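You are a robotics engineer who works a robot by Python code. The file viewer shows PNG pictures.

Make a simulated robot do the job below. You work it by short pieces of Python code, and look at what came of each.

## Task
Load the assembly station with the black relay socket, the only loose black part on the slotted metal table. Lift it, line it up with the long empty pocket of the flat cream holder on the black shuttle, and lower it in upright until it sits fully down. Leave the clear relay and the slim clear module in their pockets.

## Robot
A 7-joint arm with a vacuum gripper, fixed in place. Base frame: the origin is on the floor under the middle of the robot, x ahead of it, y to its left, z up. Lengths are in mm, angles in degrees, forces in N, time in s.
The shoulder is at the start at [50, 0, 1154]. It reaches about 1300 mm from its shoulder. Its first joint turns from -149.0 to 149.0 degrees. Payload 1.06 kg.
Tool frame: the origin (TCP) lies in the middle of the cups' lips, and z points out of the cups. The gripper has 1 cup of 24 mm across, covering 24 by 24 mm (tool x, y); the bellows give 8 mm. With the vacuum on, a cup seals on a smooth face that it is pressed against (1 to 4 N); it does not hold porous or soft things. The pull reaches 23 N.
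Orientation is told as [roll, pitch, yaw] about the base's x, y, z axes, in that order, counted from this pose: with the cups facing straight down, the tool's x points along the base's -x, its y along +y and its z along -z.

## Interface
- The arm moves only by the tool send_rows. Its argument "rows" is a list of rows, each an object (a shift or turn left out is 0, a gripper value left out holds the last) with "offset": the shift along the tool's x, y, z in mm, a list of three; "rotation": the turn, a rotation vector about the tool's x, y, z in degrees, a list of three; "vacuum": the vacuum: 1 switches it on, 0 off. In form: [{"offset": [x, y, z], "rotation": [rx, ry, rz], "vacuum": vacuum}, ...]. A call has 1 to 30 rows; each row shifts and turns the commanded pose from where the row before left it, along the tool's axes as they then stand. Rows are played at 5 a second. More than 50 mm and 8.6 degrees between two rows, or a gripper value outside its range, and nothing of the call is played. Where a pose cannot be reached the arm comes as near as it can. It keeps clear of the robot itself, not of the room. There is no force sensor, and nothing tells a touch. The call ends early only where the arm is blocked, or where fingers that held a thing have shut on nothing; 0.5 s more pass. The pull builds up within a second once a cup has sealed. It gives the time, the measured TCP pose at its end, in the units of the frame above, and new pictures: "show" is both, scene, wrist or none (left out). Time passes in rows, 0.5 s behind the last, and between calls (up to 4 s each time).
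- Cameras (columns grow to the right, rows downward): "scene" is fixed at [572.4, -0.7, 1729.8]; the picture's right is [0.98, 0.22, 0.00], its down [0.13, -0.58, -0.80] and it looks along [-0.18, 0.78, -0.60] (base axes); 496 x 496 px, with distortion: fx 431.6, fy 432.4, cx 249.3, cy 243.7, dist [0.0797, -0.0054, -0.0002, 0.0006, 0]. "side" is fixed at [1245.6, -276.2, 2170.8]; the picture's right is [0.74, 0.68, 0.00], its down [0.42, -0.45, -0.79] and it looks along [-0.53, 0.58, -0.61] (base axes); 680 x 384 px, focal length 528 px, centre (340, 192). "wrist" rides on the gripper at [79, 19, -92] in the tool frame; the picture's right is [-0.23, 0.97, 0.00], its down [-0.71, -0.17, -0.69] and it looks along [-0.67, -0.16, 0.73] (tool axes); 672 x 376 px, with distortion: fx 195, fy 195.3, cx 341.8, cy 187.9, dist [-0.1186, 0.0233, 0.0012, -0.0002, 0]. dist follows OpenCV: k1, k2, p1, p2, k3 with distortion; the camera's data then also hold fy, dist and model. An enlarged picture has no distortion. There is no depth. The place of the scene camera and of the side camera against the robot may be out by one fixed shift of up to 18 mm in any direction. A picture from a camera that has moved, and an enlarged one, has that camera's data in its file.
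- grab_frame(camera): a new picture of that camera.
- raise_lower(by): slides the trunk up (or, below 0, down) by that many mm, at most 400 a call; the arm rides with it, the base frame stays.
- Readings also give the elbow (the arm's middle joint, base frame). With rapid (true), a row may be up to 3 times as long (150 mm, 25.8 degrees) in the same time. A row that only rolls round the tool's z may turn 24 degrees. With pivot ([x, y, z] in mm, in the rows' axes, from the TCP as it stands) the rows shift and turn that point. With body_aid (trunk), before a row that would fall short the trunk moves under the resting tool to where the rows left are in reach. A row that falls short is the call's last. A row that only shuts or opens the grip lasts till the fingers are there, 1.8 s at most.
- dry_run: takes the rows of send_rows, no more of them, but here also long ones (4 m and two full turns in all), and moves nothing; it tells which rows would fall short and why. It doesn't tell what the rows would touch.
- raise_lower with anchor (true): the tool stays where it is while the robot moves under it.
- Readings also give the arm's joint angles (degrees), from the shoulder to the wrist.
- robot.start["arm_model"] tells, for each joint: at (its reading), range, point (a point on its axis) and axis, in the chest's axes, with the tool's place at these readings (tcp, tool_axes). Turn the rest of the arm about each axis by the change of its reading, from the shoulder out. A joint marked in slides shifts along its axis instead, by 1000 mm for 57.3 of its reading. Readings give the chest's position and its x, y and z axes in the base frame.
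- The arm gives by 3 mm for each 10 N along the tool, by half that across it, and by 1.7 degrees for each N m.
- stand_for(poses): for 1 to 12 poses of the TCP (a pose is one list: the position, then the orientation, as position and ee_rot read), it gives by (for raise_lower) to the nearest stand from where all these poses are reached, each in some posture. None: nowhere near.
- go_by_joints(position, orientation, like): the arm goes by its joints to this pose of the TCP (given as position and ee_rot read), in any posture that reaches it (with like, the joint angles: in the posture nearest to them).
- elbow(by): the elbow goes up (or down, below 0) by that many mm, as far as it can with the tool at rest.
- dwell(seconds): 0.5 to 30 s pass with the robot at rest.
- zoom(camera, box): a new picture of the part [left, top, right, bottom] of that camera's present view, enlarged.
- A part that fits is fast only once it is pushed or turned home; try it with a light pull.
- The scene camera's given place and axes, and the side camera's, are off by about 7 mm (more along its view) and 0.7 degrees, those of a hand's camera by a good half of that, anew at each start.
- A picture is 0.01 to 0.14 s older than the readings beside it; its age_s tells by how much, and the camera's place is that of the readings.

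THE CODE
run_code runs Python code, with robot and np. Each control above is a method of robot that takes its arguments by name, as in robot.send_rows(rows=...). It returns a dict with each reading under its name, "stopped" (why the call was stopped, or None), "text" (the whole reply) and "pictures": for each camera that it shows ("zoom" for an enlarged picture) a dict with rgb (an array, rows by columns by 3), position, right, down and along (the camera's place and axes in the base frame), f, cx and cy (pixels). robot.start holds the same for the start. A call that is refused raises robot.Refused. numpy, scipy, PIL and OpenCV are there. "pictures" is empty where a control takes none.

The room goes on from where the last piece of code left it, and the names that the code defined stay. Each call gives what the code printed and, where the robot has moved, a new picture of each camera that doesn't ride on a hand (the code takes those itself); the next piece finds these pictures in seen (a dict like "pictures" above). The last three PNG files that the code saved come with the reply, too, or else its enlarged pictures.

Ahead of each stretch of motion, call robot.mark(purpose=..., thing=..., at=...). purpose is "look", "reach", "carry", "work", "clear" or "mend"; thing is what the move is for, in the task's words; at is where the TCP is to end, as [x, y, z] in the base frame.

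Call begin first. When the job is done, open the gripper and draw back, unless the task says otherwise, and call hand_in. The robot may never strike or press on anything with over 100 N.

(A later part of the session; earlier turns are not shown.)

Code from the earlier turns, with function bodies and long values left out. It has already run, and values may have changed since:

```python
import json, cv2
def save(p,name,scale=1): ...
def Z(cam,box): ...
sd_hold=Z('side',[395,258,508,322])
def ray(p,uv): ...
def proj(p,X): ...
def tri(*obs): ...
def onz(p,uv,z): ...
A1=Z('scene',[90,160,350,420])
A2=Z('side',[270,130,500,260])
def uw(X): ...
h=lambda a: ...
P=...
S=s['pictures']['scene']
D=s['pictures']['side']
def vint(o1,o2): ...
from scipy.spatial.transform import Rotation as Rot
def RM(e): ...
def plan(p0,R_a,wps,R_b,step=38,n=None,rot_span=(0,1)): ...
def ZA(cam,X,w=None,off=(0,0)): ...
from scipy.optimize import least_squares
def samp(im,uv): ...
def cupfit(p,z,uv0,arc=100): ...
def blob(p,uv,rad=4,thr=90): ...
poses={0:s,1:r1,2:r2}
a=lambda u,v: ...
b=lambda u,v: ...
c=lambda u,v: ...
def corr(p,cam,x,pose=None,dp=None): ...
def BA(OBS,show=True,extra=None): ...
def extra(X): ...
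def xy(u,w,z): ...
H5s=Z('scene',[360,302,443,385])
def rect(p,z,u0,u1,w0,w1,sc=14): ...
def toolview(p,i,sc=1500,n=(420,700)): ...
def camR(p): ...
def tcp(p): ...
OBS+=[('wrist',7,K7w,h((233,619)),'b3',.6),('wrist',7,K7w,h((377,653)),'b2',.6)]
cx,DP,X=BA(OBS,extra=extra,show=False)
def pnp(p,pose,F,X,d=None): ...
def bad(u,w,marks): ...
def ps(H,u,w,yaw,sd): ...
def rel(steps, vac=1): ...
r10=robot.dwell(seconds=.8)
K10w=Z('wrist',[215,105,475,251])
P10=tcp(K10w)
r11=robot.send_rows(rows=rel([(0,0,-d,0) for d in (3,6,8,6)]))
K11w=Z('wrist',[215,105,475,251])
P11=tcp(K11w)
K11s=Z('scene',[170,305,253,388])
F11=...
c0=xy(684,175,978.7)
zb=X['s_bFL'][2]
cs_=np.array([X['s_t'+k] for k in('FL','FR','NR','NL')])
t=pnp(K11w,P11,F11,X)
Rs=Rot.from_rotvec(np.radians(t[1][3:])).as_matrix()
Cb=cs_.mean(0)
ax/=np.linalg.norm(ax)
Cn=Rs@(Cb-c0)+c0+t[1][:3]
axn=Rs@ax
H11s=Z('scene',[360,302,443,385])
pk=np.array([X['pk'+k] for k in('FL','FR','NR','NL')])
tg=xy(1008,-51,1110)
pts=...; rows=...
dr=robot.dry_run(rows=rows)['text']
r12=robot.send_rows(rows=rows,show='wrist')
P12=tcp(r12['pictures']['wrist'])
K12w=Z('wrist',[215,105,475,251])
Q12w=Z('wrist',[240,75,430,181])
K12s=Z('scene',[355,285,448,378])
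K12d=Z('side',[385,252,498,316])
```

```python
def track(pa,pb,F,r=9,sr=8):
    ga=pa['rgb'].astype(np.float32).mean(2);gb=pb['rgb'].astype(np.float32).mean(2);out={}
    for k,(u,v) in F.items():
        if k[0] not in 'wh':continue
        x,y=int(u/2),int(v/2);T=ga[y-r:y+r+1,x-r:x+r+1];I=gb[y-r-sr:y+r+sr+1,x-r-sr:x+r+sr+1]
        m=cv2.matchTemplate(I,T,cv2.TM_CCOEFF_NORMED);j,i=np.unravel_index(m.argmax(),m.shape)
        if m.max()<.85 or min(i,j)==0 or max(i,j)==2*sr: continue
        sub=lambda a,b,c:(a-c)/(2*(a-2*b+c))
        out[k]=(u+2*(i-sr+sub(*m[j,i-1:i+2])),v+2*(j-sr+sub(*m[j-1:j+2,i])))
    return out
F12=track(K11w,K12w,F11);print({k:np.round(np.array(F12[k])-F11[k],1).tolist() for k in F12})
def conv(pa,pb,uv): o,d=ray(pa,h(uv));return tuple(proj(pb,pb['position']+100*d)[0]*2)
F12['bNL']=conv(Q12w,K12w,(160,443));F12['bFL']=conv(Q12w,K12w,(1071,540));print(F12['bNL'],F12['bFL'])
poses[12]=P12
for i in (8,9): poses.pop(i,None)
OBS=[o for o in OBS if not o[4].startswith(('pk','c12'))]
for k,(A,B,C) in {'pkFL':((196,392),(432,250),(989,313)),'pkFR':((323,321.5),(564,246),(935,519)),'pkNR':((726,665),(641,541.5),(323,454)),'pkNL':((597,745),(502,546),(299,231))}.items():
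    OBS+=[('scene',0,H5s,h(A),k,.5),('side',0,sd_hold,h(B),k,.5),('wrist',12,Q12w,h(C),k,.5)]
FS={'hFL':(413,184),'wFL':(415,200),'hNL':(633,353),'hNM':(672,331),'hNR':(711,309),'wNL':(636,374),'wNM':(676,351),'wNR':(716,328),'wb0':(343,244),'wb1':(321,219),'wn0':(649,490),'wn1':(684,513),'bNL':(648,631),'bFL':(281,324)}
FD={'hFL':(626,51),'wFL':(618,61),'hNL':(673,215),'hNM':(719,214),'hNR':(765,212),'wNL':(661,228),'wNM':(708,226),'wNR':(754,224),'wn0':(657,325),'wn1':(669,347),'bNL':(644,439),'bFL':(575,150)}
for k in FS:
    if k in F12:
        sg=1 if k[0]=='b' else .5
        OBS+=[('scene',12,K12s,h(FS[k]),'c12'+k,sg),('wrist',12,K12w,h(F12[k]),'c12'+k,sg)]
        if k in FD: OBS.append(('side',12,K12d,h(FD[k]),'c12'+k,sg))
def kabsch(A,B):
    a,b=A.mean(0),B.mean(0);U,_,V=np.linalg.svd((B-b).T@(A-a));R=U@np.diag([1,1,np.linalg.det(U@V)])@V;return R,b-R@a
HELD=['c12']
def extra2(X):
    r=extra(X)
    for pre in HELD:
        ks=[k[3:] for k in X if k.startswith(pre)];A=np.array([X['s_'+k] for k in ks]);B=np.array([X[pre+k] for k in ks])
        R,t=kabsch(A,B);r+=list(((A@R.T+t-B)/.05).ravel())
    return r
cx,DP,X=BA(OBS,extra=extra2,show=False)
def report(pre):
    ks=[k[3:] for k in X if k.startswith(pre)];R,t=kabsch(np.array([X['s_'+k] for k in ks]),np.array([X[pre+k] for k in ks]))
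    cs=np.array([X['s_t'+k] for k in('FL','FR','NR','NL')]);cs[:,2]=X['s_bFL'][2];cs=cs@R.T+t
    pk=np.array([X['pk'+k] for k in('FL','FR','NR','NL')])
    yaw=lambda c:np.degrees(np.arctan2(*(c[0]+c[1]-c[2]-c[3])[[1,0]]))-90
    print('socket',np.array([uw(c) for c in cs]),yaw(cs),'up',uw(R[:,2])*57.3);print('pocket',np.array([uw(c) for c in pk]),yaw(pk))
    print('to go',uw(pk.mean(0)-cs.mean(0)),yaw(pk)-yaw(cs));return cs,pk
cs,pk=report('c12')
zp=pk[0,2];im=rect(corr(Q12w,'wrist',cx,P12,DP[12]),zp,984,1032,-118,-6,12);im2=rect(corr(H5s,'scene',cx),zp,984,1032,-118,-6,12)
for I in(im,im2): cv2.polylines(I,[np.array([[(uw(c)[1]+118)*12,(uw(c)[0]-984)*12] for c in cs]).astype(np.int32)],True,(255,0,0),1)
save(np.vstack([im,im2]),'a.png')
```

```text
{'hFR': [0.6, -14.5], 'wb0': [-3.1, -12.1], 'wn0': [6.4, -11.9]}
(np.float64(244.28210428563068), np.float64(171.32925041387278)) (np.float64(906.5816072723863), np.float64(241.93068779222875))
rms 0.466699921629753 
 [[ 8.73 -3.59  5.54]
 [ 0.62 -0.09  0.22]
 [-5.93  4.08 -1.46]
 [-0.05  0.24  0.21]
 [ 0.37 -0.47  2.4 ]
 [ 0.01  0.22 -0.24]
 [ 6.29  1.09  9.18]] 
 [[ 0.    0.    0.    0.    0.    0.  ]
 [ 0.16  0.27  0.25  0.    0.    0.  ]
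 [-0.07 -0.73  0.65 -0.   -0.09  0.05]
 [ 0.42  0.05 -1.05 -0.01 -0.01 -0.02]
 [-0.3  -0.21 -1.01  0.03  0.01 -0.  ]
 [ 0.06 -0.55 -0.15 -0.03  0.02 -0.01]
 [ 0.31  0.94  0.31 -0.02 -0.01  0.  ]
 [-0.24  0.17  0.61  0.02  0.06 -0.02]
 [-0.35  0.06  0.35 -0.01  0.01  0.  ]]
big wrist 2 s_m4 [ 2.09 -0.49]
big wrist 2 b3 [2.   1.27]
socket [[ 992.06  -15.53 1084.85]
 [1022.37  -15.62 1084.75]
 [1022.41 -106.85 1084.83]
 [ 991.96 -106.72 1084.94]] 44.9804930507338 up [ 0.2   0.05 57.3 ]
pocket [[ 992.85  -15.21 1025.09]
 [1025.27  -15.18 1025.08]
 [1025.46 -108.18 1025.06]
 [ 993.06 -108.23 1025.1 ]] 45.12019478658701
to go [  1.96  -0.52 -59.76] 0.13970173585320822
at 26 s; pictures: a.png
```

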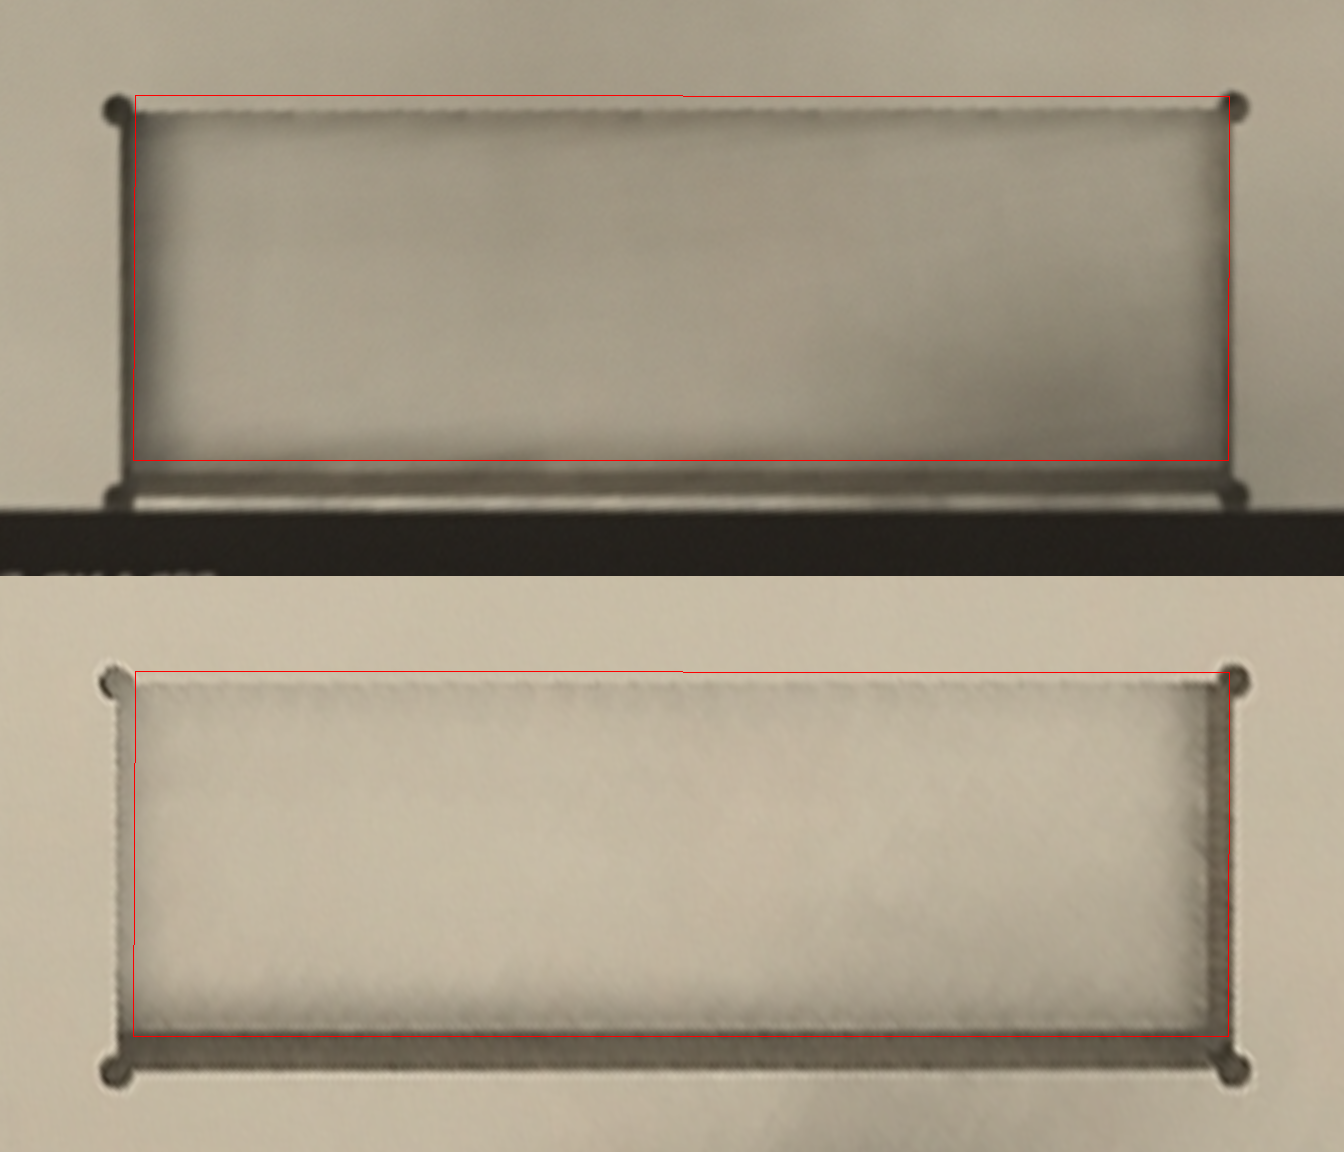

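```python
F12=track(K11w,K12w,F11,sr=16);print({k:np.round(np.array(F12[k])-F11[k],1).tolist() for k in F12})
F12['bNL']=conv(Q12w,K12w,(160,443));F12['bFL']=conv(Q12w,K12w,(1071,540))
OBS=[o for o in OBS if not o[4].startswith('c12')]
for k in FS:
    if k in F12:
        sg=1 if k[0]=='b' else .5
        OBS+=[('scene',12,K12s,h(FS[k]),'c12'+k,sg),('wrist',12,K12w,h(F12[k]),'c12'+k,sg)]
        if k in FD: OBS.append(('side',12,K12d,h(FD[k]),'c12'+k,sg))
cx,DP,X=BA(OBS,extra=extra2,show=False);cs,pk=report('c12')
print(pnp(K12w,P12,F12,X,DP[12]))
save(K12w,'a.png',2)
```

```text
{'hFL': [-3.0, -16.0], 'hFR': [0.6, -14.5], 'hNL': [6.6, -16.5], 'hNM': [5.8, -16.1], 'hNR': [4.8, -15.7], 'wFL': [-2.6, -16.5], 'wFR': [-1.1, -15.9], 'wNL': [7.2, -16.4], 'wNM': [7.7, -16.4], 'wNR': [6.8, -16.1], 'wb0': [-3.1, -12.1], 'wn0': [6.4, -11.9]}
rms 0.4902604973437714 
 [[ 8.25 -3.83  5.85]
 [ 0.59 -0.1   0.22]
 [-5.3   4.55 -1.74]
 [-0.08  0.28  0.24]
 [ 0.23 -0.57  2.4 ]
 [-0.02  0.27 -0.26]
 [ 6.63  1.63  9.26]] 
 [[ 0.    0.    0.    0.    0.    0.  ]
 [ 0.2   0.28  0.21  0.    0.    0.  ]
 [-0.05 -0.77  0.71 -0.01 -0.09  0.05]
 [ 0.41  0.06 -1.08 -0.01 -0.01 -0.01]
 [-0.34 -0.22 -1.01  0.03  0.01  0.  ]
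 [ 0.06 -0.54 -0.19 -0.03  0.02 -0.  ]
 [ 0.26  0.93  0.32 -0.02 -0.01  0.01]
 [-0.26  0.17  0.59  0.02  0.06 -0.01]
 [-0.29  0.08  0.42 -0.    0.03 -0.02]]
big wrist 2 s_m4 [ 2.1  -0.49]
big wrist 2 b3 [2.05 1.27]
big wrist 5 s_hNL [-0.27  2.04]
big scene 12 c12hFL [-2.85  0.32]
socket [[ 992.25  -15.55 1084.78]
 [1022.55  -15.64 1084.75]
 [1022.56 -106.83 1084.9 ]
 [ 992.13 -106.68 1084.94]] 44.961909715742394 up [ 0.07  0.1  57.3 ]
pocket [[ 992.92  -15.17 1025.  ]
 [1025.33  -15.15 1024.99]
 [1025.51 -108.17 1024.97]
 [ 993.12 -108.22 1025.02]] 45.11582235665642
to go [  1.85  -0.5  -59.85] 0.15391264091402945
(array([683.68, 186.04, 974.61]), array([395.49,  62.12, 135.05,  -0.13,  -0.1 ,  -1.39]), np.float64(0.3093787958286265))
at 26 s; pictures: a.png
```

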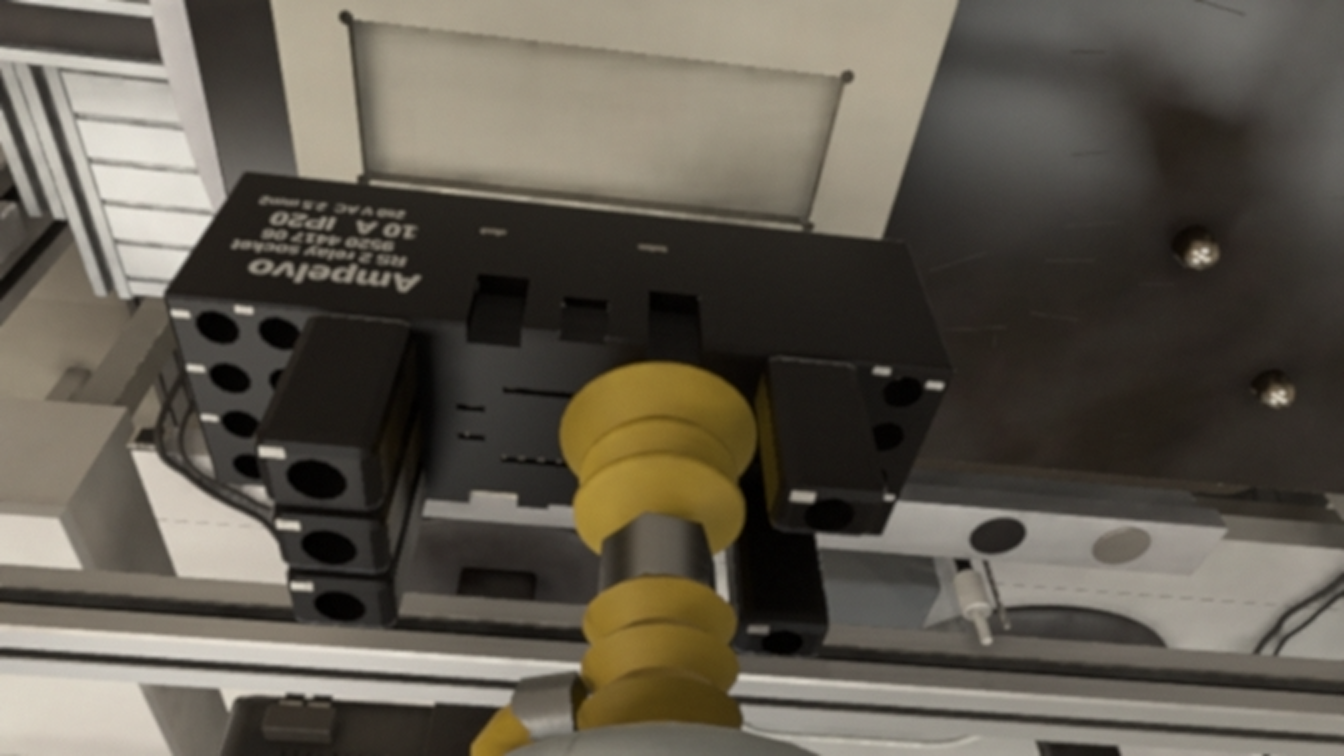

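```python
p0=P12['position'];d=xy(1.85,-.5,-56)
rows,pts=plan(p0,RM([0,0,65.1]),[p0+d*[.8,.8,.5],p0+d],RM([0,0,65.25]),n=7)
for r in rows:r['vacuum']=1
robot.mark(purpose='carry',thing='black relay socket',at=xy(1009.3,-50.2,1045).tolist())
r13=robot.send_rows(rows=rows);print(r13['text'])
K13w=Z('wrist',[215,105,475,251]);P13=tcp(K13w);print(uw(P13['position']),P13['ee_rot'])
Q13w=Z('wrist',[240,100,430,206]);K13s=Z('scene',[360,302,443,385]);K13d=Z('side',[395,258,508,322])
save(Q13w,'a.png',2);save(K13s,'b.png',2);save(K13d,'c.png',2)
```

```text
clock: 28.2
position: [750.1, 677.2, 1054.1]
ee_rot: [-0.2, 0.0, 65.0]
joint angles: [-44.1, 95.5, 14.3, 14.3, -0.3, -95.3, -21.0]
elbow: [676.1, 610.0, 1238.5]
joints allow a turn about the tool's z of: [190.0, -150.0]
trunk travel left (down, up): [-649.0, 61.0]
chest position: [0.7, 0.4, 1154.9]
chest axes: [[1.0, 0.0, -0.0001], [0.0, 1.0, -0.0002], [0.0001, 0.0002, 1.0]]
[1009.99  -50.89 1054.3 ] [-0.17  0.08 65.03]
at 28 s; pictures: scene, side, a.png, b.png, c.png
```

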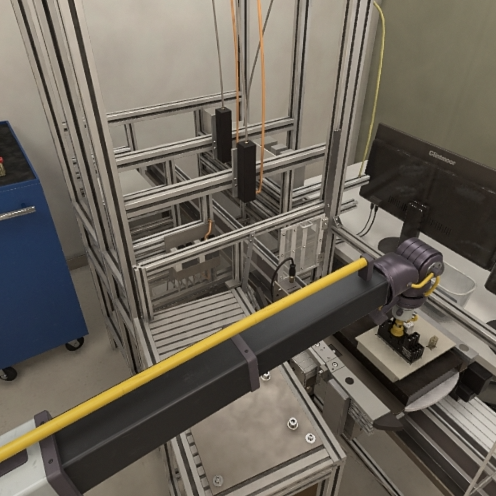

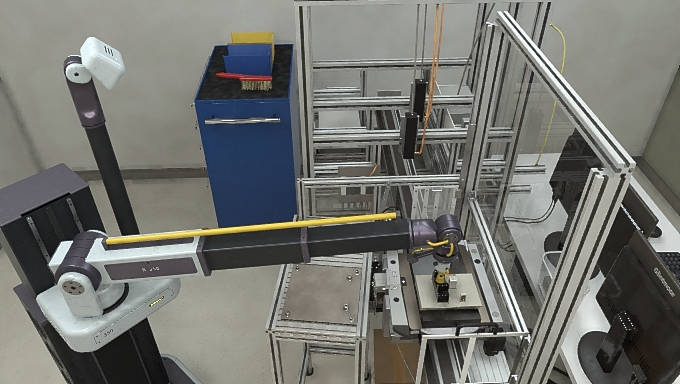

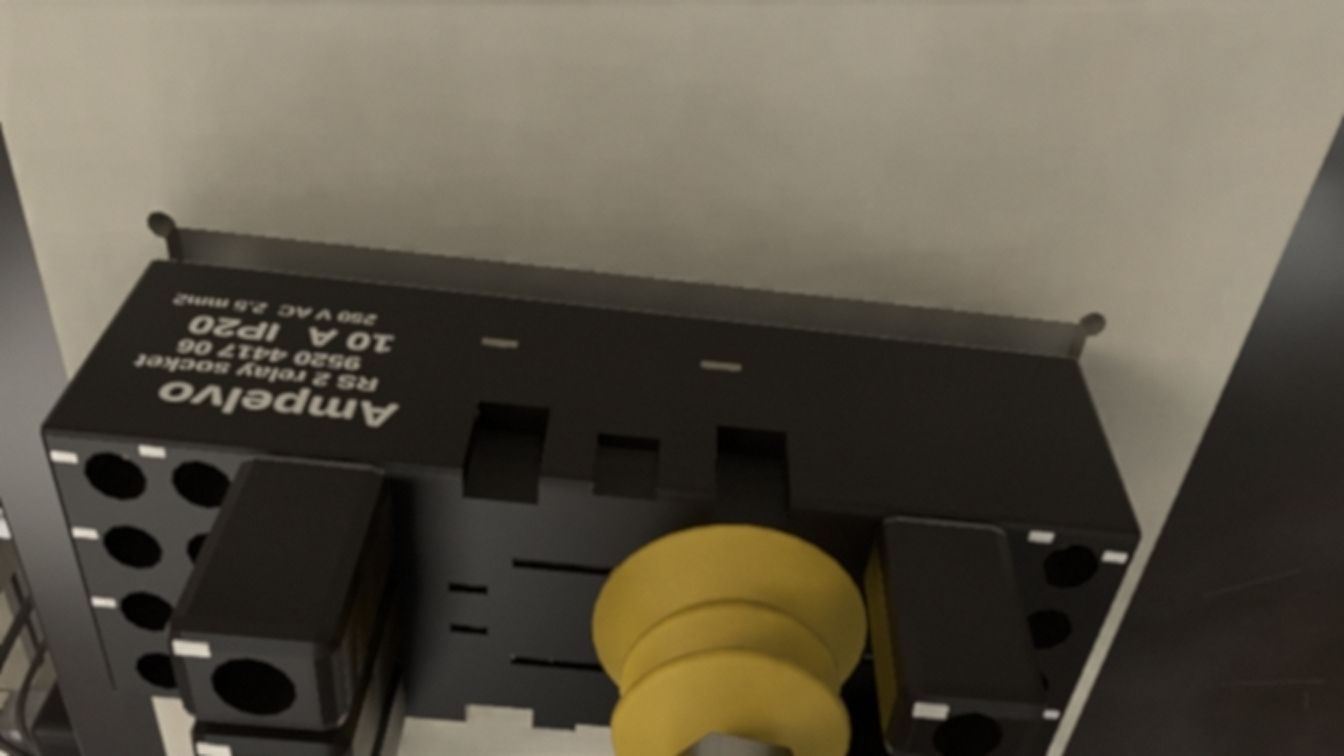

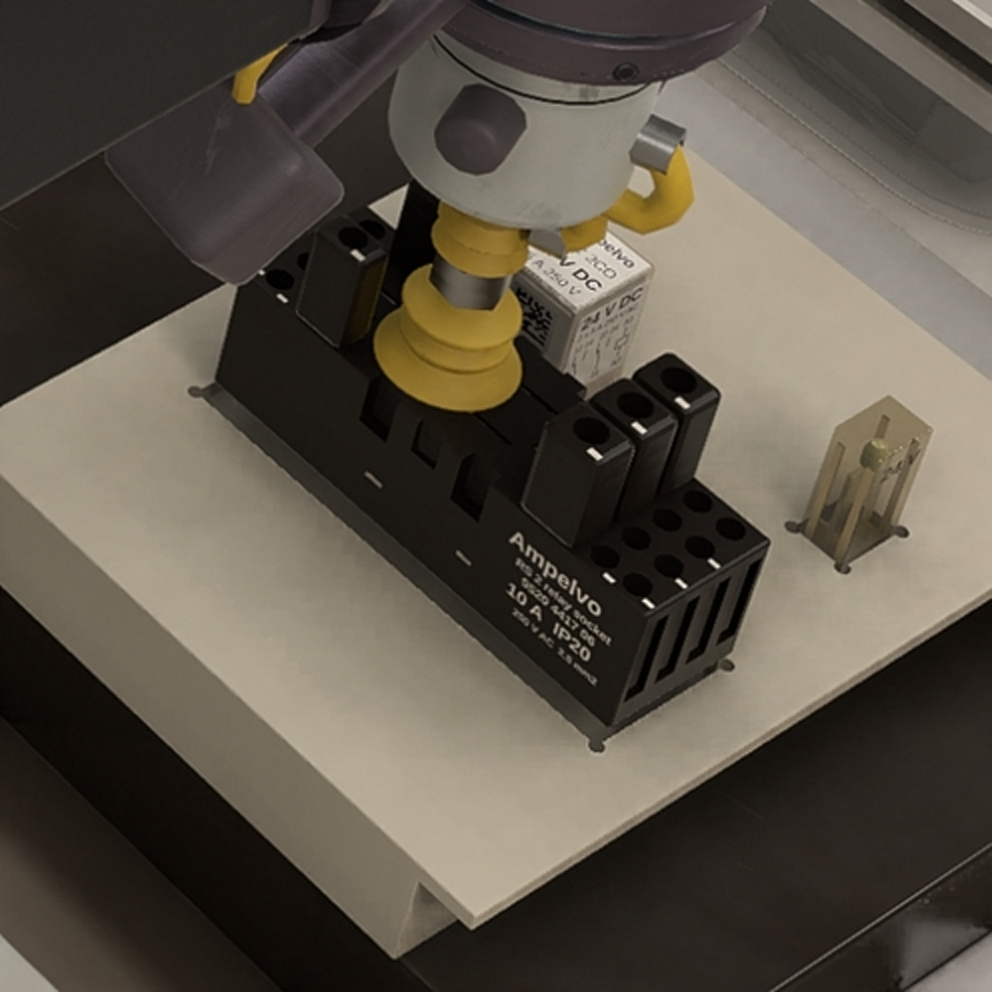

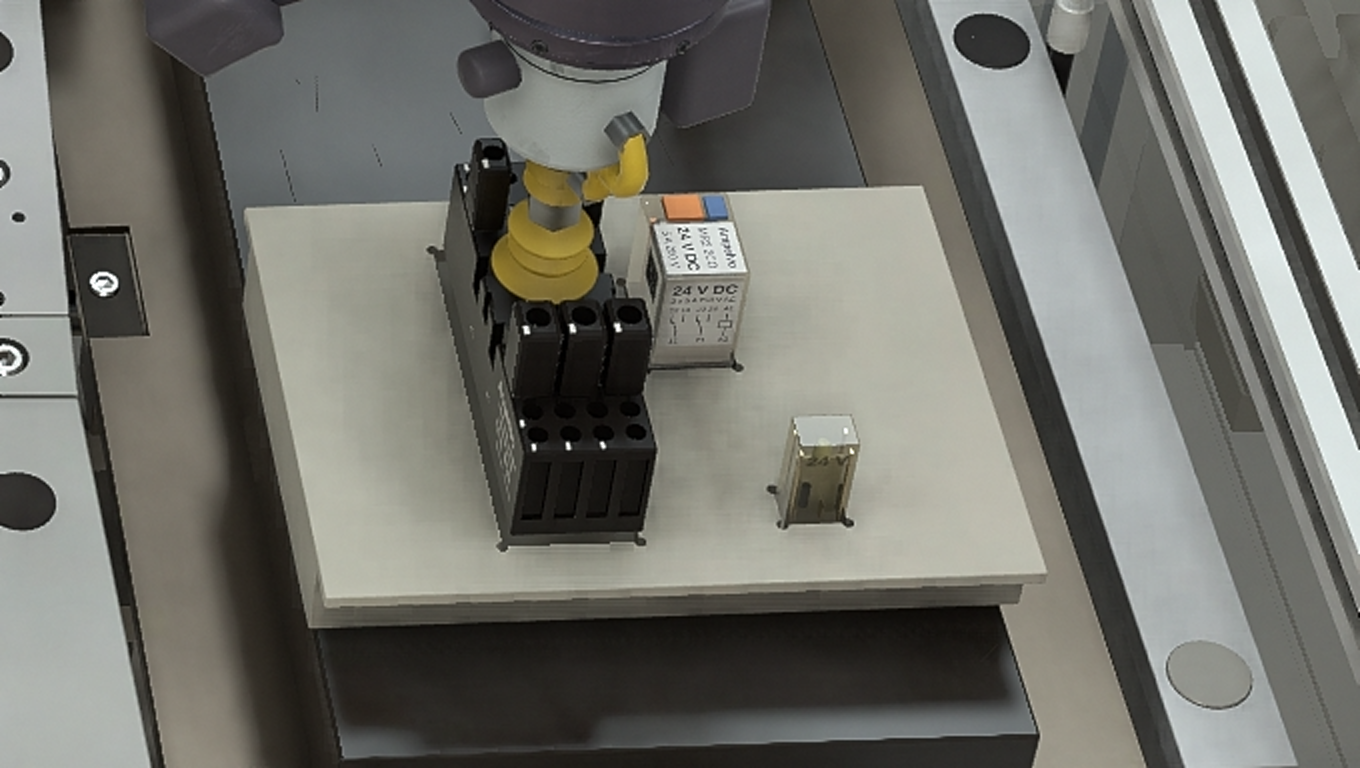

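```python
poses[13]=P13
F13=track(K12w,K13w,F12,sr=16);print({k:np.round(np.array(F13[k])-F12[k],1).tolist() for k in F13})
F13['bNL']=conv(Q13w,K13w,(152,260));F13['bFL']=conv(Q13w,K13w,(1077,359))
OBS+=[('wrist',13,Q13w,h((160,223)),'pkNL',.5),('wrist',13,Q13w,h((1092,324)),'pkFL',.5)]
FS={'hFL':(354,238),'wFL':(358,256),'hNL':(591,431),'hNM':(635,406),'hNR':(680,381),'wNL':(595,454),'wNM':(639,428),'wNR':(683,403),'wb0':(282,299),'wn0':(610,578),'wn1':(648,603),'bNL':(610,728),'bFL':(215,380)}
FD={'hFL':(493,152),'wFL':(486,163),'hNL':(538,317),'hNM':(584,315),'hNR':(630,314),'wNL':(526,329),'wNM':(572,328),'wNR':(618,326),'wn0':(522,424),'wn1':(534,446),'bNL':(512,534)}
for k in FS:
    if k in F13:
        sg=1 if k[0]=='b' else .5
        OBS+=[('scene',13,K13s,h(FS[k]),'c13'+k,sg),('wrist',13,K13w,h(F13[k]),'c13'+k,sg)]
        if k in FD: OBS.append(('side',13,K13d,h(FD[k]),'c13'+k,sg))
HELD=['c12','c13']
cx,DP,X=BA(OBS,extra=extra2,show=False);cs,pk=report('c13')
# pocket depth from the far wall in the scene picture
o=uw(corr(H5s,'scene',cx)['position']);print('depth',(1070-1031)/12*(o[2]-1025)/(1025-o[0]))
```

```text
{'hFL': [-0.5, -5.9], 'hFR': [-2.6, -6.3], 'hNL': [1.5, -5.8], 'hNM': [1.3, -5.8], 'hNR': [1.1, -5.5], 'wFL': [-0.8, -5.6], 'wFR': [-0.5, -5.5], 'wNL': [2.3, -5.7], 'wNM': [3.4, -5.6], 'wNR': [1.9, -5.7], 'wb0': [-1.1, -4.3], 'wn0': [2.2, -4.0]}
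rms 0.5008777025380069 
 [[ 8.4  -3.79  5.97]
 [ 0.59 -0.08  0.23]
 [-5.37  4.54 -2.01]
 [-0.08  0.3   0.23]
 [ 0.32 -0.56  2.36]
 [-0.03  0.25 -0.24]
 [ 6.81  1.69  8.93]] 
 [[ 0.    0.    0.    0.    0.    0.  ]
 [ 0.22  0.33  0.24  0.    0.    0.  ]
 [-0.06 -0.77  0.7  -0.01 -0.1   0.05]
 [ 0.41  0.03 -1.08 -0.01 -0.01 -0.01]
 [-0.34 -0.23 -1.03  0.02  0.01  0.01]
 [ 0.07 -0.57 -0.19 -0.03  0.02 -0.01]
 [ 0.27  0.92  0.29 -0.02 -0.01  0.01]
 [-0.26  0.15  0.59  0.01  0.06 -0.01]
 [-0.33 -0.03  0.3  -0.04  0.03 -0.03]
 [ 0.01  0.19  0.17  0.06  0.02  0.  ]]
big wrist 2 s_m4 [ 2.1  -0.51]
big wrist 2 b3 [2.03 1.25]
big scene 12 c12hFL [-2.85  0.4 ]
socket [[ 995.04  -16.89 1028.44]
 [1025.35  -17.02 1028.42]
 [1025.23 -108.24 1028.59]
 [ 994.79 -108.06 1028.61]] 44.883026180312726 up [ 0.04  0.11 57.3 ]
pocket [[ 992.74  -15.29 1024.99]
 [1025.14  -15.24 1024.98]
 [1025.3  -108.24 1024.96]
 [ 992.83 -108.31 1025.01]] 45.076224370768045
to go [-1.1   0.78 -3.53] 0.19319819045531972
depth 3.8252179994195954
at 28 s; pictures: none, as the robot has not moved
```

```python
def small(P,steps,vac=1):
    R=RM([0,0,P['ee_rot'][2]])
    return rel([(*(R.T@xy(u,w,z)),yw) for u,w,z,yw in steps],vac)
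r14=robot.send_rows(rows=small(P13,[(-.7,.5,-.9,.15),(-.4,.3,-.8,.1)]));print(r14['text'])
K14w=Z('wrist',[215,105,475,251]);P14=tcp(K14w);print(uw(P14['position']),P14['ee_rot'])
Q14w=Z('wrist',[240,100,430,206]);K14s=Z('scene',[360,302,443,385]);K14d=Z('side',[395,258,508,322])
save(Q14w,'a.png',2);save(K14s,'b.png',2)
FS13,FD13=FS,FD
def locate(Kw,Qw,Ks,Kd,P,holes=None,sr=16):
    Fw=track(K13w,Kw,F13,sr=sr);Fs=track(K13s,Ks,{k:v for k,v in FS13.items() if k[0]=='w'},r=6,sr=sr);Fd=track(K13d,Kd,{k:v for k,v in FD13.items() if k[0]=='w'},r=5,sr=min(sr,14))
    Hq=holes or track(Q13w,Qw,{'hNL':(160,223),'hFL':(1092,324)},r=8,sr=sr)
    M=lambda F:np.array([X['s_'+k] for k in F]);U=lambda F:np.array([h(v) for v in F.values()])
    def f(x):
        R=Rot.from_rotvec(np.radians(x[3:6])).as_matrix();T=lambda A:(A-c0)@R.T+c0+x[:3]
        return np.r_[(proj(corr(Kw,'wrist',cx,P,x[6:]),T(M(Fw)))-U(Fw)).ravel()/.4,(proj(corr(Ks,'scene',cx),T(M(Fs)))-U(Fs)).ravel()/.4,(proj(corr(Kd,'side',cx),T(M(Fd)))-U(Fd)).ravel()/.4,
          (proj(corr(Qw,'wrist',cx,P,x[6:]),np.array([X['pk'+k[1:]] for k in Hq]))-U(Hq)).ravel()/.4,x[6:9]/.6,x[9:]/.08]
    r=least_squares(f,np.r_[P['position']-c0,np.zeros(9)]);x=r.x;R=Rot.from_rotvec(np.radians(x[3:6])).as_matrix()
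    cs=np.array([X['s_t'+k] for k in('FL','FR','NR','NL')]);cs[:,2]=X['s_bFL'][2];cs=(cs-c0)@R.T+c0+x[:3]
    yaw=lambda c:np.degrees(np.arctan2(*(c[0]+c[1]-c[2]-c[3])[[1,0]]))-90
    print(len(Fw),len(Fs),len(Fd),Hq,'rms',r.fun.std());print(np.array([uw(c) for c in cs-pk]));print('to go',uw(pk.mean(0)-cs.mean(0)),yaw(pk)-yaw(cs))
locate(K14w,Q14w,K14s,K14d,P14)
```

```text
clock: 28.8
position: [749.8, 676.5, 1052.7]
ee_rot: [0.1, 0.3, 65.5]
joint angles: [-44.1, 95.4, 14.3, 14.3, 0.0, -95.7, -21.5]
elbow: [680.3, 606.3, 1238.6]
joints allow a turn about the tool's z of: [190.0, -150.0]
trunk travel left (down, up): [-649.0, 61.0]
chest position: [0.7, 0.4, 1154.9]
chest axes: [[1.0, 0.0, -0.0001], [0.0, 1.0, -0.0002], [0.0001, 0.0002, 1.0]]
[1010.02  -50.89 1052.89] [ 0.16  0.44 65.52]
12 7 6 {'hNL': (np.float64(153.79970175027847), np.float64(236.7668271511793)), 'hFL': (np.float64(1089.2464491128922), np.float64(341.9455886743963))} rms 5.6199801087410055
[[ 1.22 -1.75  2.19]
 [-0.87 -1.38  2.42]
 [ 0.52  0.41  2.36]
 [ 2.55  0.11  2.09]]
to go [-0.86  0.65 -2.27] -0.8558057759641997
at 29 s; pictures: scene, side, a.png, b.png
```

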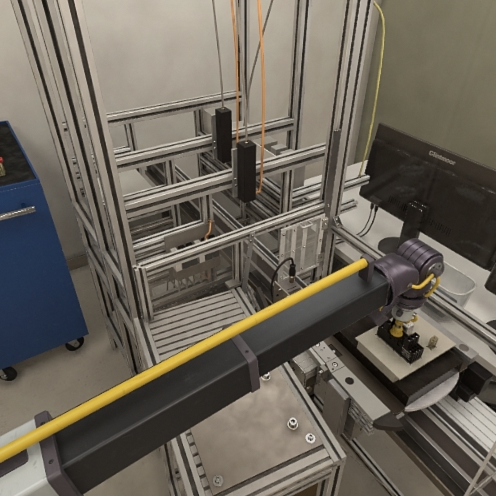

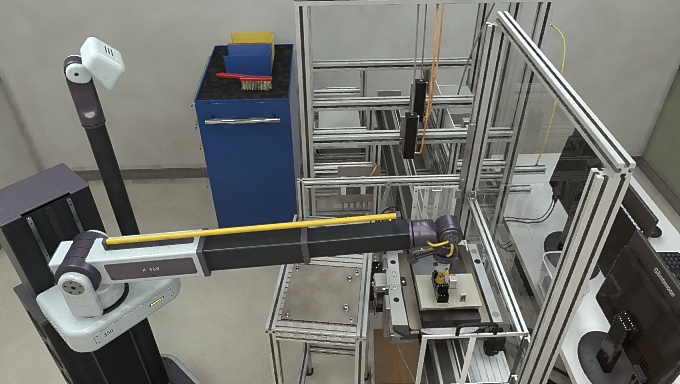

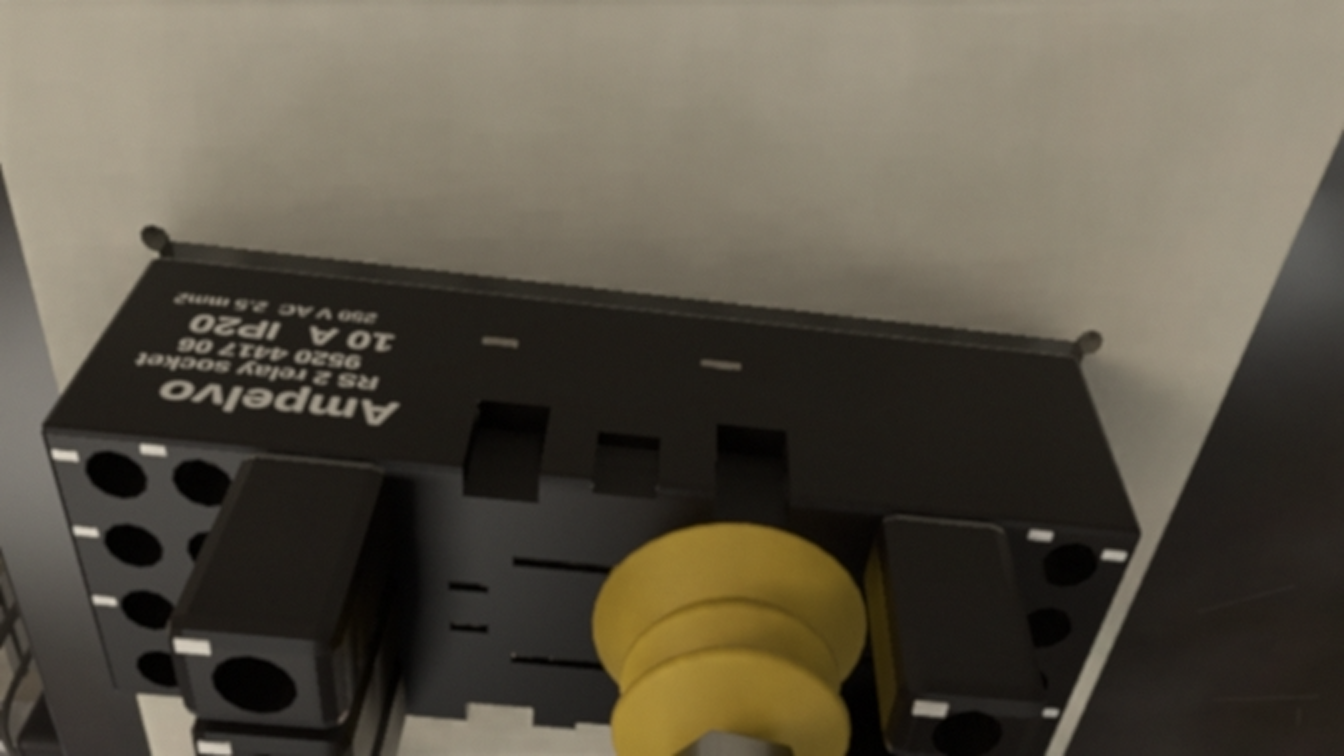

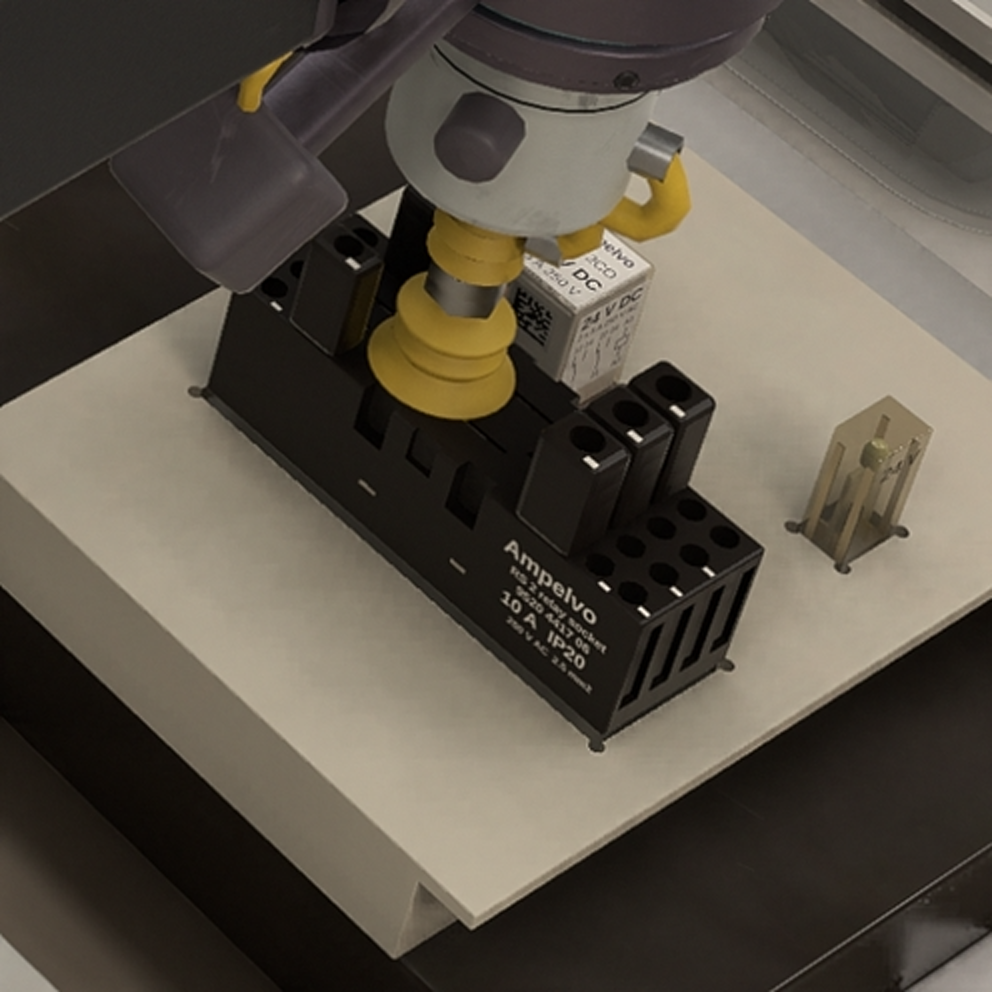

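```python
_track=track
def track(pa,pb,F,r=9,sr=8):
    o=_track(pa,pb,F,r,sr)
    if pa['f']>2000 and len(o)>2:
        d={k:np.array(o[k])-F[k] for k in o};m=np.median(list(d.values()),0)
        print({k:np.round(v,1).tolist() for k,v in d.items()})
        o={k:v for k,v in o.items() if np.linalg.norm(d[k]-m)<6}
    return o
locate(K14w,Q14w,K14s,K14d,P14,sr=11)
```

```text
{'wFL': [-5.0, 7.8], 'wNL': [-3.8, 8.1], 'wNM': [-4.4, 8.4], 'wNR': [-5.0, 8.5], 'wb0': [-6.0, 8.0], 'wn0': [-4.8, 8.5], 'wn1': [-4.6, 8.4]}
{'wFL': [-4.0, 4.6], 'wNL': [-2.2, 6.0], 'wNM': [-2.3, 6.0], 'wNR': [-2.5, 6.0], 'wn0': [-2.5, 6.0], 'wn1': [-2.3, 5.8]}
12 7 6 {'hNL': (np.float64(153.79969549179077), np.float64(236.7668203264475)), 'hFL': (np.float64(1089.2464689016342), np.float64(341.9455807544291))} rms 0.8033408468302684
[[ 1.   -1.38  1.88]
 [-1.09 -1.33  1.66]
 [-0.64  0.45  1.46]
 [ 1.39  0.47  1.64]]
to go [-0.17  0.45 -1.66] -0.26301465568212734
at 29 s; pictures: none, as the robot has not moved
```

```python
r15=robot.send_rows(rows=small(P14,[(-.1,.35,-.7,-.05),(0,0,-1.8,0),(0,0,-2.2,0),(0,0,-2,0),(0,0,-1.3,0)]));print(r15['text'])
K15w=Z('wrist',[215,105,475,251]);P15=tcp(K15w);print(uw(P15['position']),P15['ee_rot'])
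Q15w=Z('wrist',[240,100,430,206]);K15s=Z('scene',[360,302,443,385]);K15d=Z('side',[395,258,508,322])
save(Q15w,'a.png',2);save(K15s,'b.png',2);save(K15d,'c.png',2)
```

```text
clock: 30.0
position: [748.4, 677.2, 1050.4]
ee_rot: [0.1, 0.4, 65.5]
joint angles: [-44.1, 95.2, 14.3, 14.3, 0.0, -95.6, -21.4]
elbow: [676.7, 610.1, 1234.3]
joints allow a turn about the tool's z of: [190.0, -150.0]
trunk travel left (down, up): [-649.0, 61.0]
chest position: [0.1, -0.7, 1154.1]
chest axes: [[1.0, 0.0, 0.0006], [0.0, 1.0, 0.0005], [-0.0006, -0.0005, 1.0]]
[1009.97  -50.1  1050.59] [ 0.12  0.45 65.48]
at 30 s; pictures: scene, side, a.png, b.png, c.png
```

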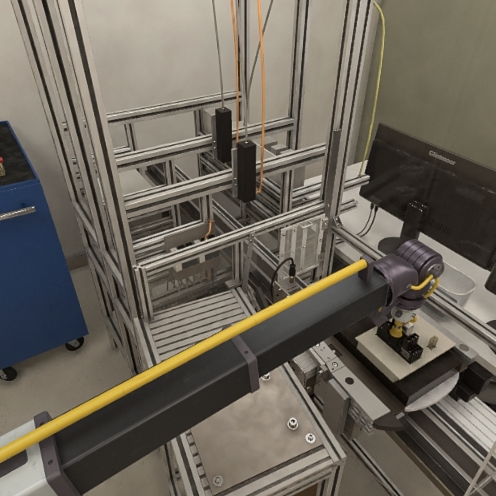

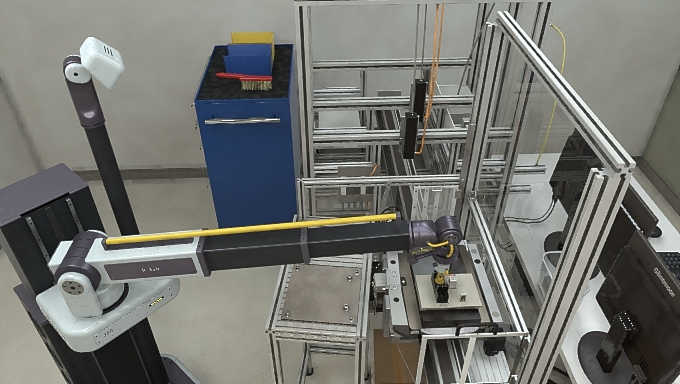

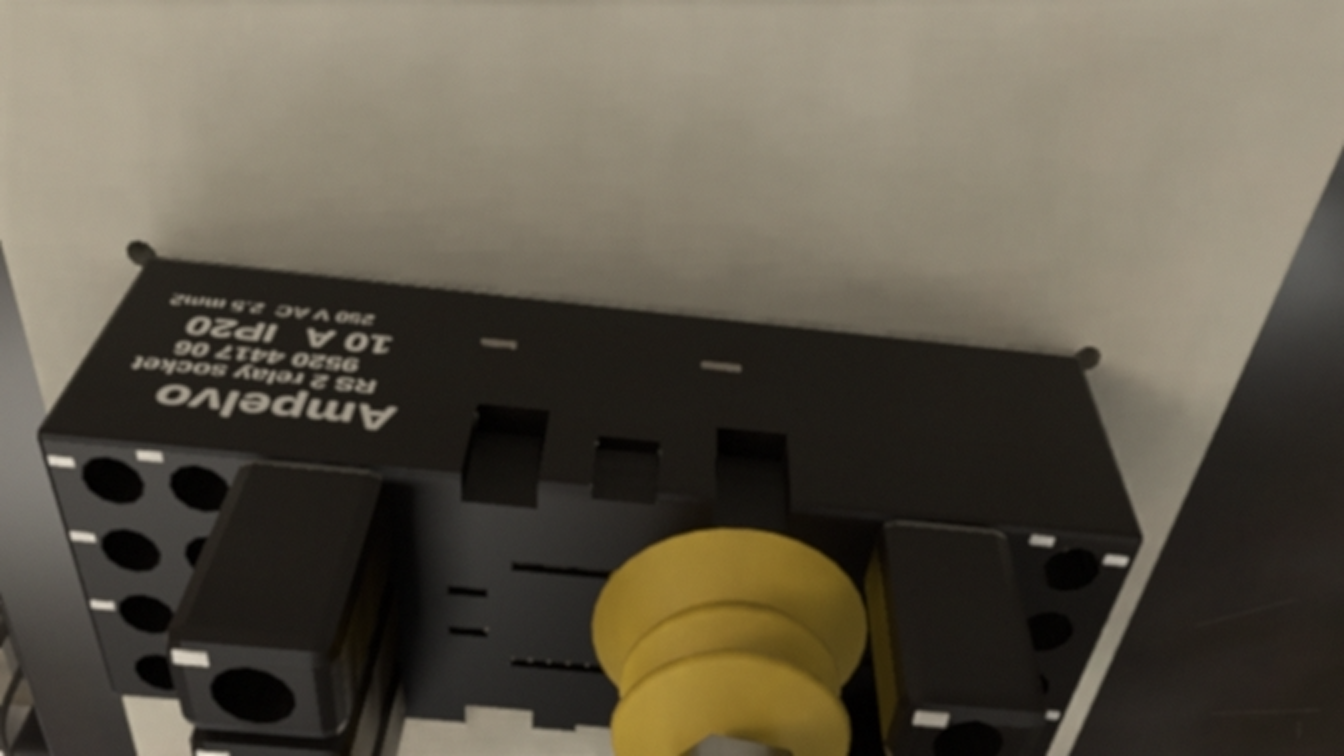

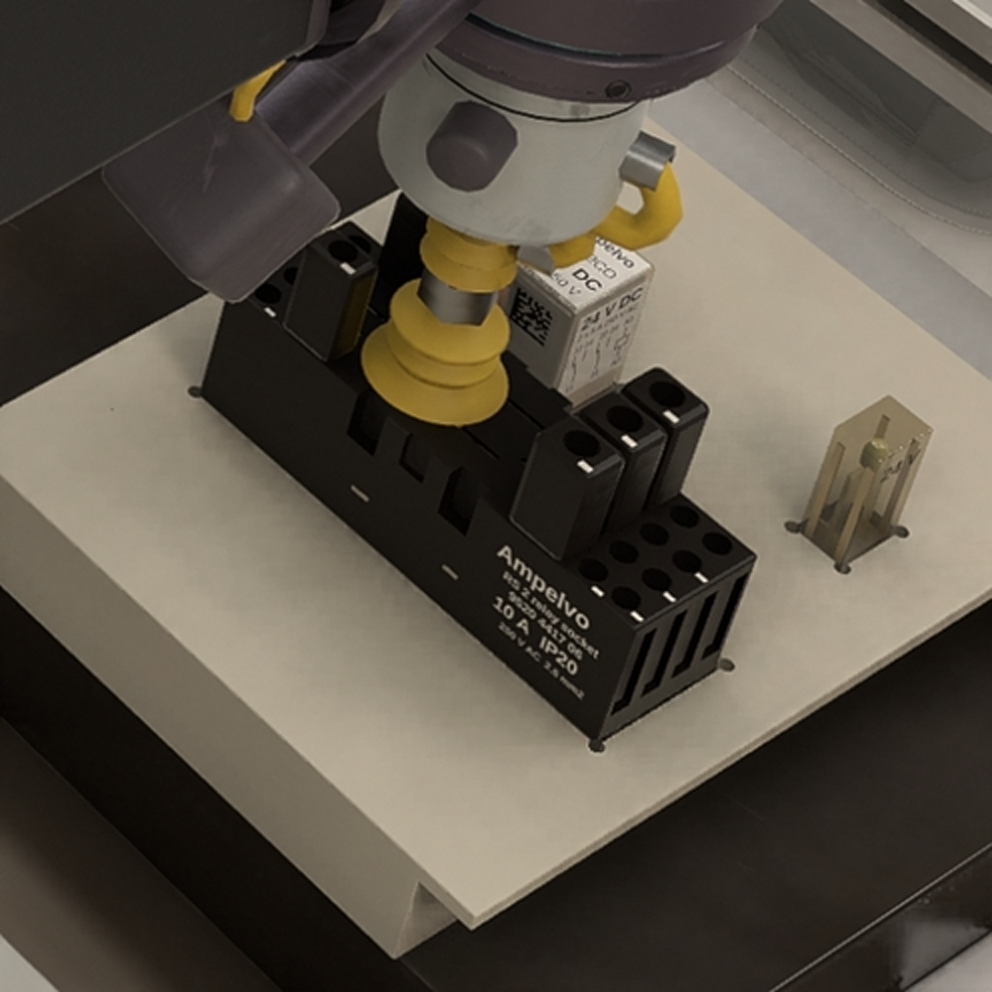

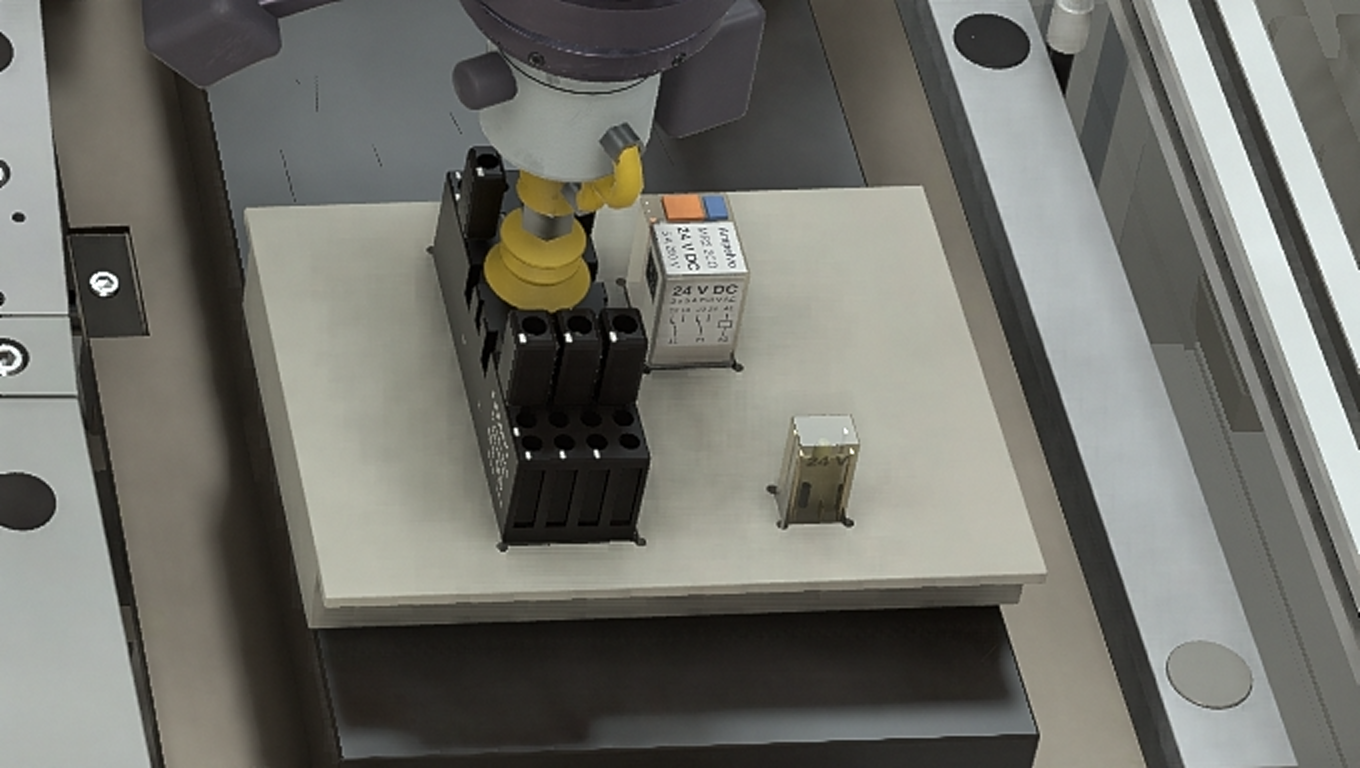

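```python
def _track2(pa,pb,F,r=9,sr=8,g=(0,0)):
    gx,gy=int(round(g[0]/2)),int(round(g[1]/2));q=dict(pb);q['rgb']=np.roll(pb['rgb'],(-gy,-gx),(0,1))
    return {k:(v[0]+2*gx,v[1]+2*gy) for k,v in _track(pa,q,F,r,sr).items()}
GUESS={}
def track(pa,pb,F,r=9,sr=8):
    if pa is K13s: o=_track2(pa,pb,F,r,6,GUESS['s'])
    elif pa is K13d: o=_track2(pa,pb,F,r,5,GUESS['d'])
    else: return _track(pa,pb,F,r,sr)
    print({k:np.round(np.array(o[k])-F[k],1).tolist() for k in o});return o
GUESS.update(s=(-11,13),d=(-5,9))
locate(K15w,Q15w,K15s,K15d,P15,holes={'hNL':(140,252),'hFL':(1087,357)})
```

```text
{'wFL': [-9.6, 13.2], 'wNL': [-9.8, 12.3], 'wNM': [-9.7, 13.4], 'wNR': [-11.0, 13.5], 'wb0': [-12.1, 13.9], 'wn0': [-10.8, 13.9], 'wn1': [-12.2, 12.7]}
{'wFL': [-5.6, 8.0], 'wNL': [-4.0, 8.2], 'wNM': [-4.0, 9.5], 'wNR': [-4.3, 9.5], 'wn0': [-5.9, 8.1], 'wn1': [-5.8, 8.0]}
12 7 6 {'hNL': (140, 252), 'hFL': (1087, 357)} rms 0.979807065192008
[[ 0.11 -0.82  0.12]
 [-1.99 -0.76 -0.59]
 [-1.52  1.03 -0.6 ]
 [ 0.52  1.04  0.08]]
to go [ 0.72 -0.12  0.24] -0.27632133295006156
at 30 s; pictures: none, as the robot has not moved
```

```python
robot.mark(purpose='mend',thing='black relay socket',at=xy(1009.5,-50.2,1049).tolist())
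r16=robot.send_rows(rows=small(P15,[(.2,0,2.6,-.1),(.4,0,1.7,-.1),(0,0,0,0)]));print(r16['text'])
def shots():
    Kw=Z('wrist',[215,105,475,251]);P=tcp(Kw);print(uw(P['position']),P['ee_rot'])
    Qw=Z('wrist',[240,100,430,206]);Ks=Z('scene',[360,302,443,385]);Kd=Z('side',[395,258,508,322])
    save(Qw,'a.png',2);save(Ks,'b.png',2);return Kw,Qw,Ks,Kd,P
S16=shots()
try: locate(*S16,holes=_track(Q15w,S16[1],{'hNL':(140,252),'hFL':(1087,357)},r=7,sr=14))
except Exception as e: print(e)
```

```text
clock: 30.7
position: [748.3, 677.1, 1050.0]
ee_rot: [0.2, 0.4, 65.5]
joint angles: [-44.1, 95.2, 14.3, 14.3, 0.0, -95.6, -21.4]
elbow: [676.7, 610.1, 1234.3]
joints allow a turn about the tool's z of: [190.0, -150.0]
trunk travel left (down, up): [-649.0, 61.0]
chest position: [0.5, -0.3, 1153.8]
chest axes: [[1.0, 0.0, 0.0001], [0.0, 1.0, 0.0001], [-0.0001, -0.0001, 1.0]]
[1009.85  -50.14 1050.26] [ 0.15  0.47 65.48]
{'wFL': [-10.3, 13.7], 'wNL': [-9.5, 13.1], 'wNM': [-10.5, 13.9], 'wNR': [-11.7, 13.8], 'wb0': [-12.6, 14.2], 'wn0': [-11.4, 13.4], 'wn1': [-11.3, 13.2]}
{'wFL': [-6.3, 8.2], 'wNL': [-4.8, 8.4], 'wNM': [-4.8, 9.5], 'wNR': [-5.5, 8.4], 'wn0': [-6.2, 8.3], 'wn1': [-6.1, 8.1]}
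12 7 6 {'hNL': (np.float64(139.29478400945663), np.float64(255.63266250491142)), 'hFL': (np.float64(1087.7849930524826), np.float64(359.9191312789917))} rms 0.8592760971586583
[[ 0.14 -0.87  0.18]
 [-1.96 -0.8  -0.38]
 [-1.47  0.98 -0.41]
 [ 0.56  0.99  0.11]]
to go [ 0.68 -0.07  0.12] -0.2880797865536522
at 31 s; pictures: scene, side, a.png, b.png
```

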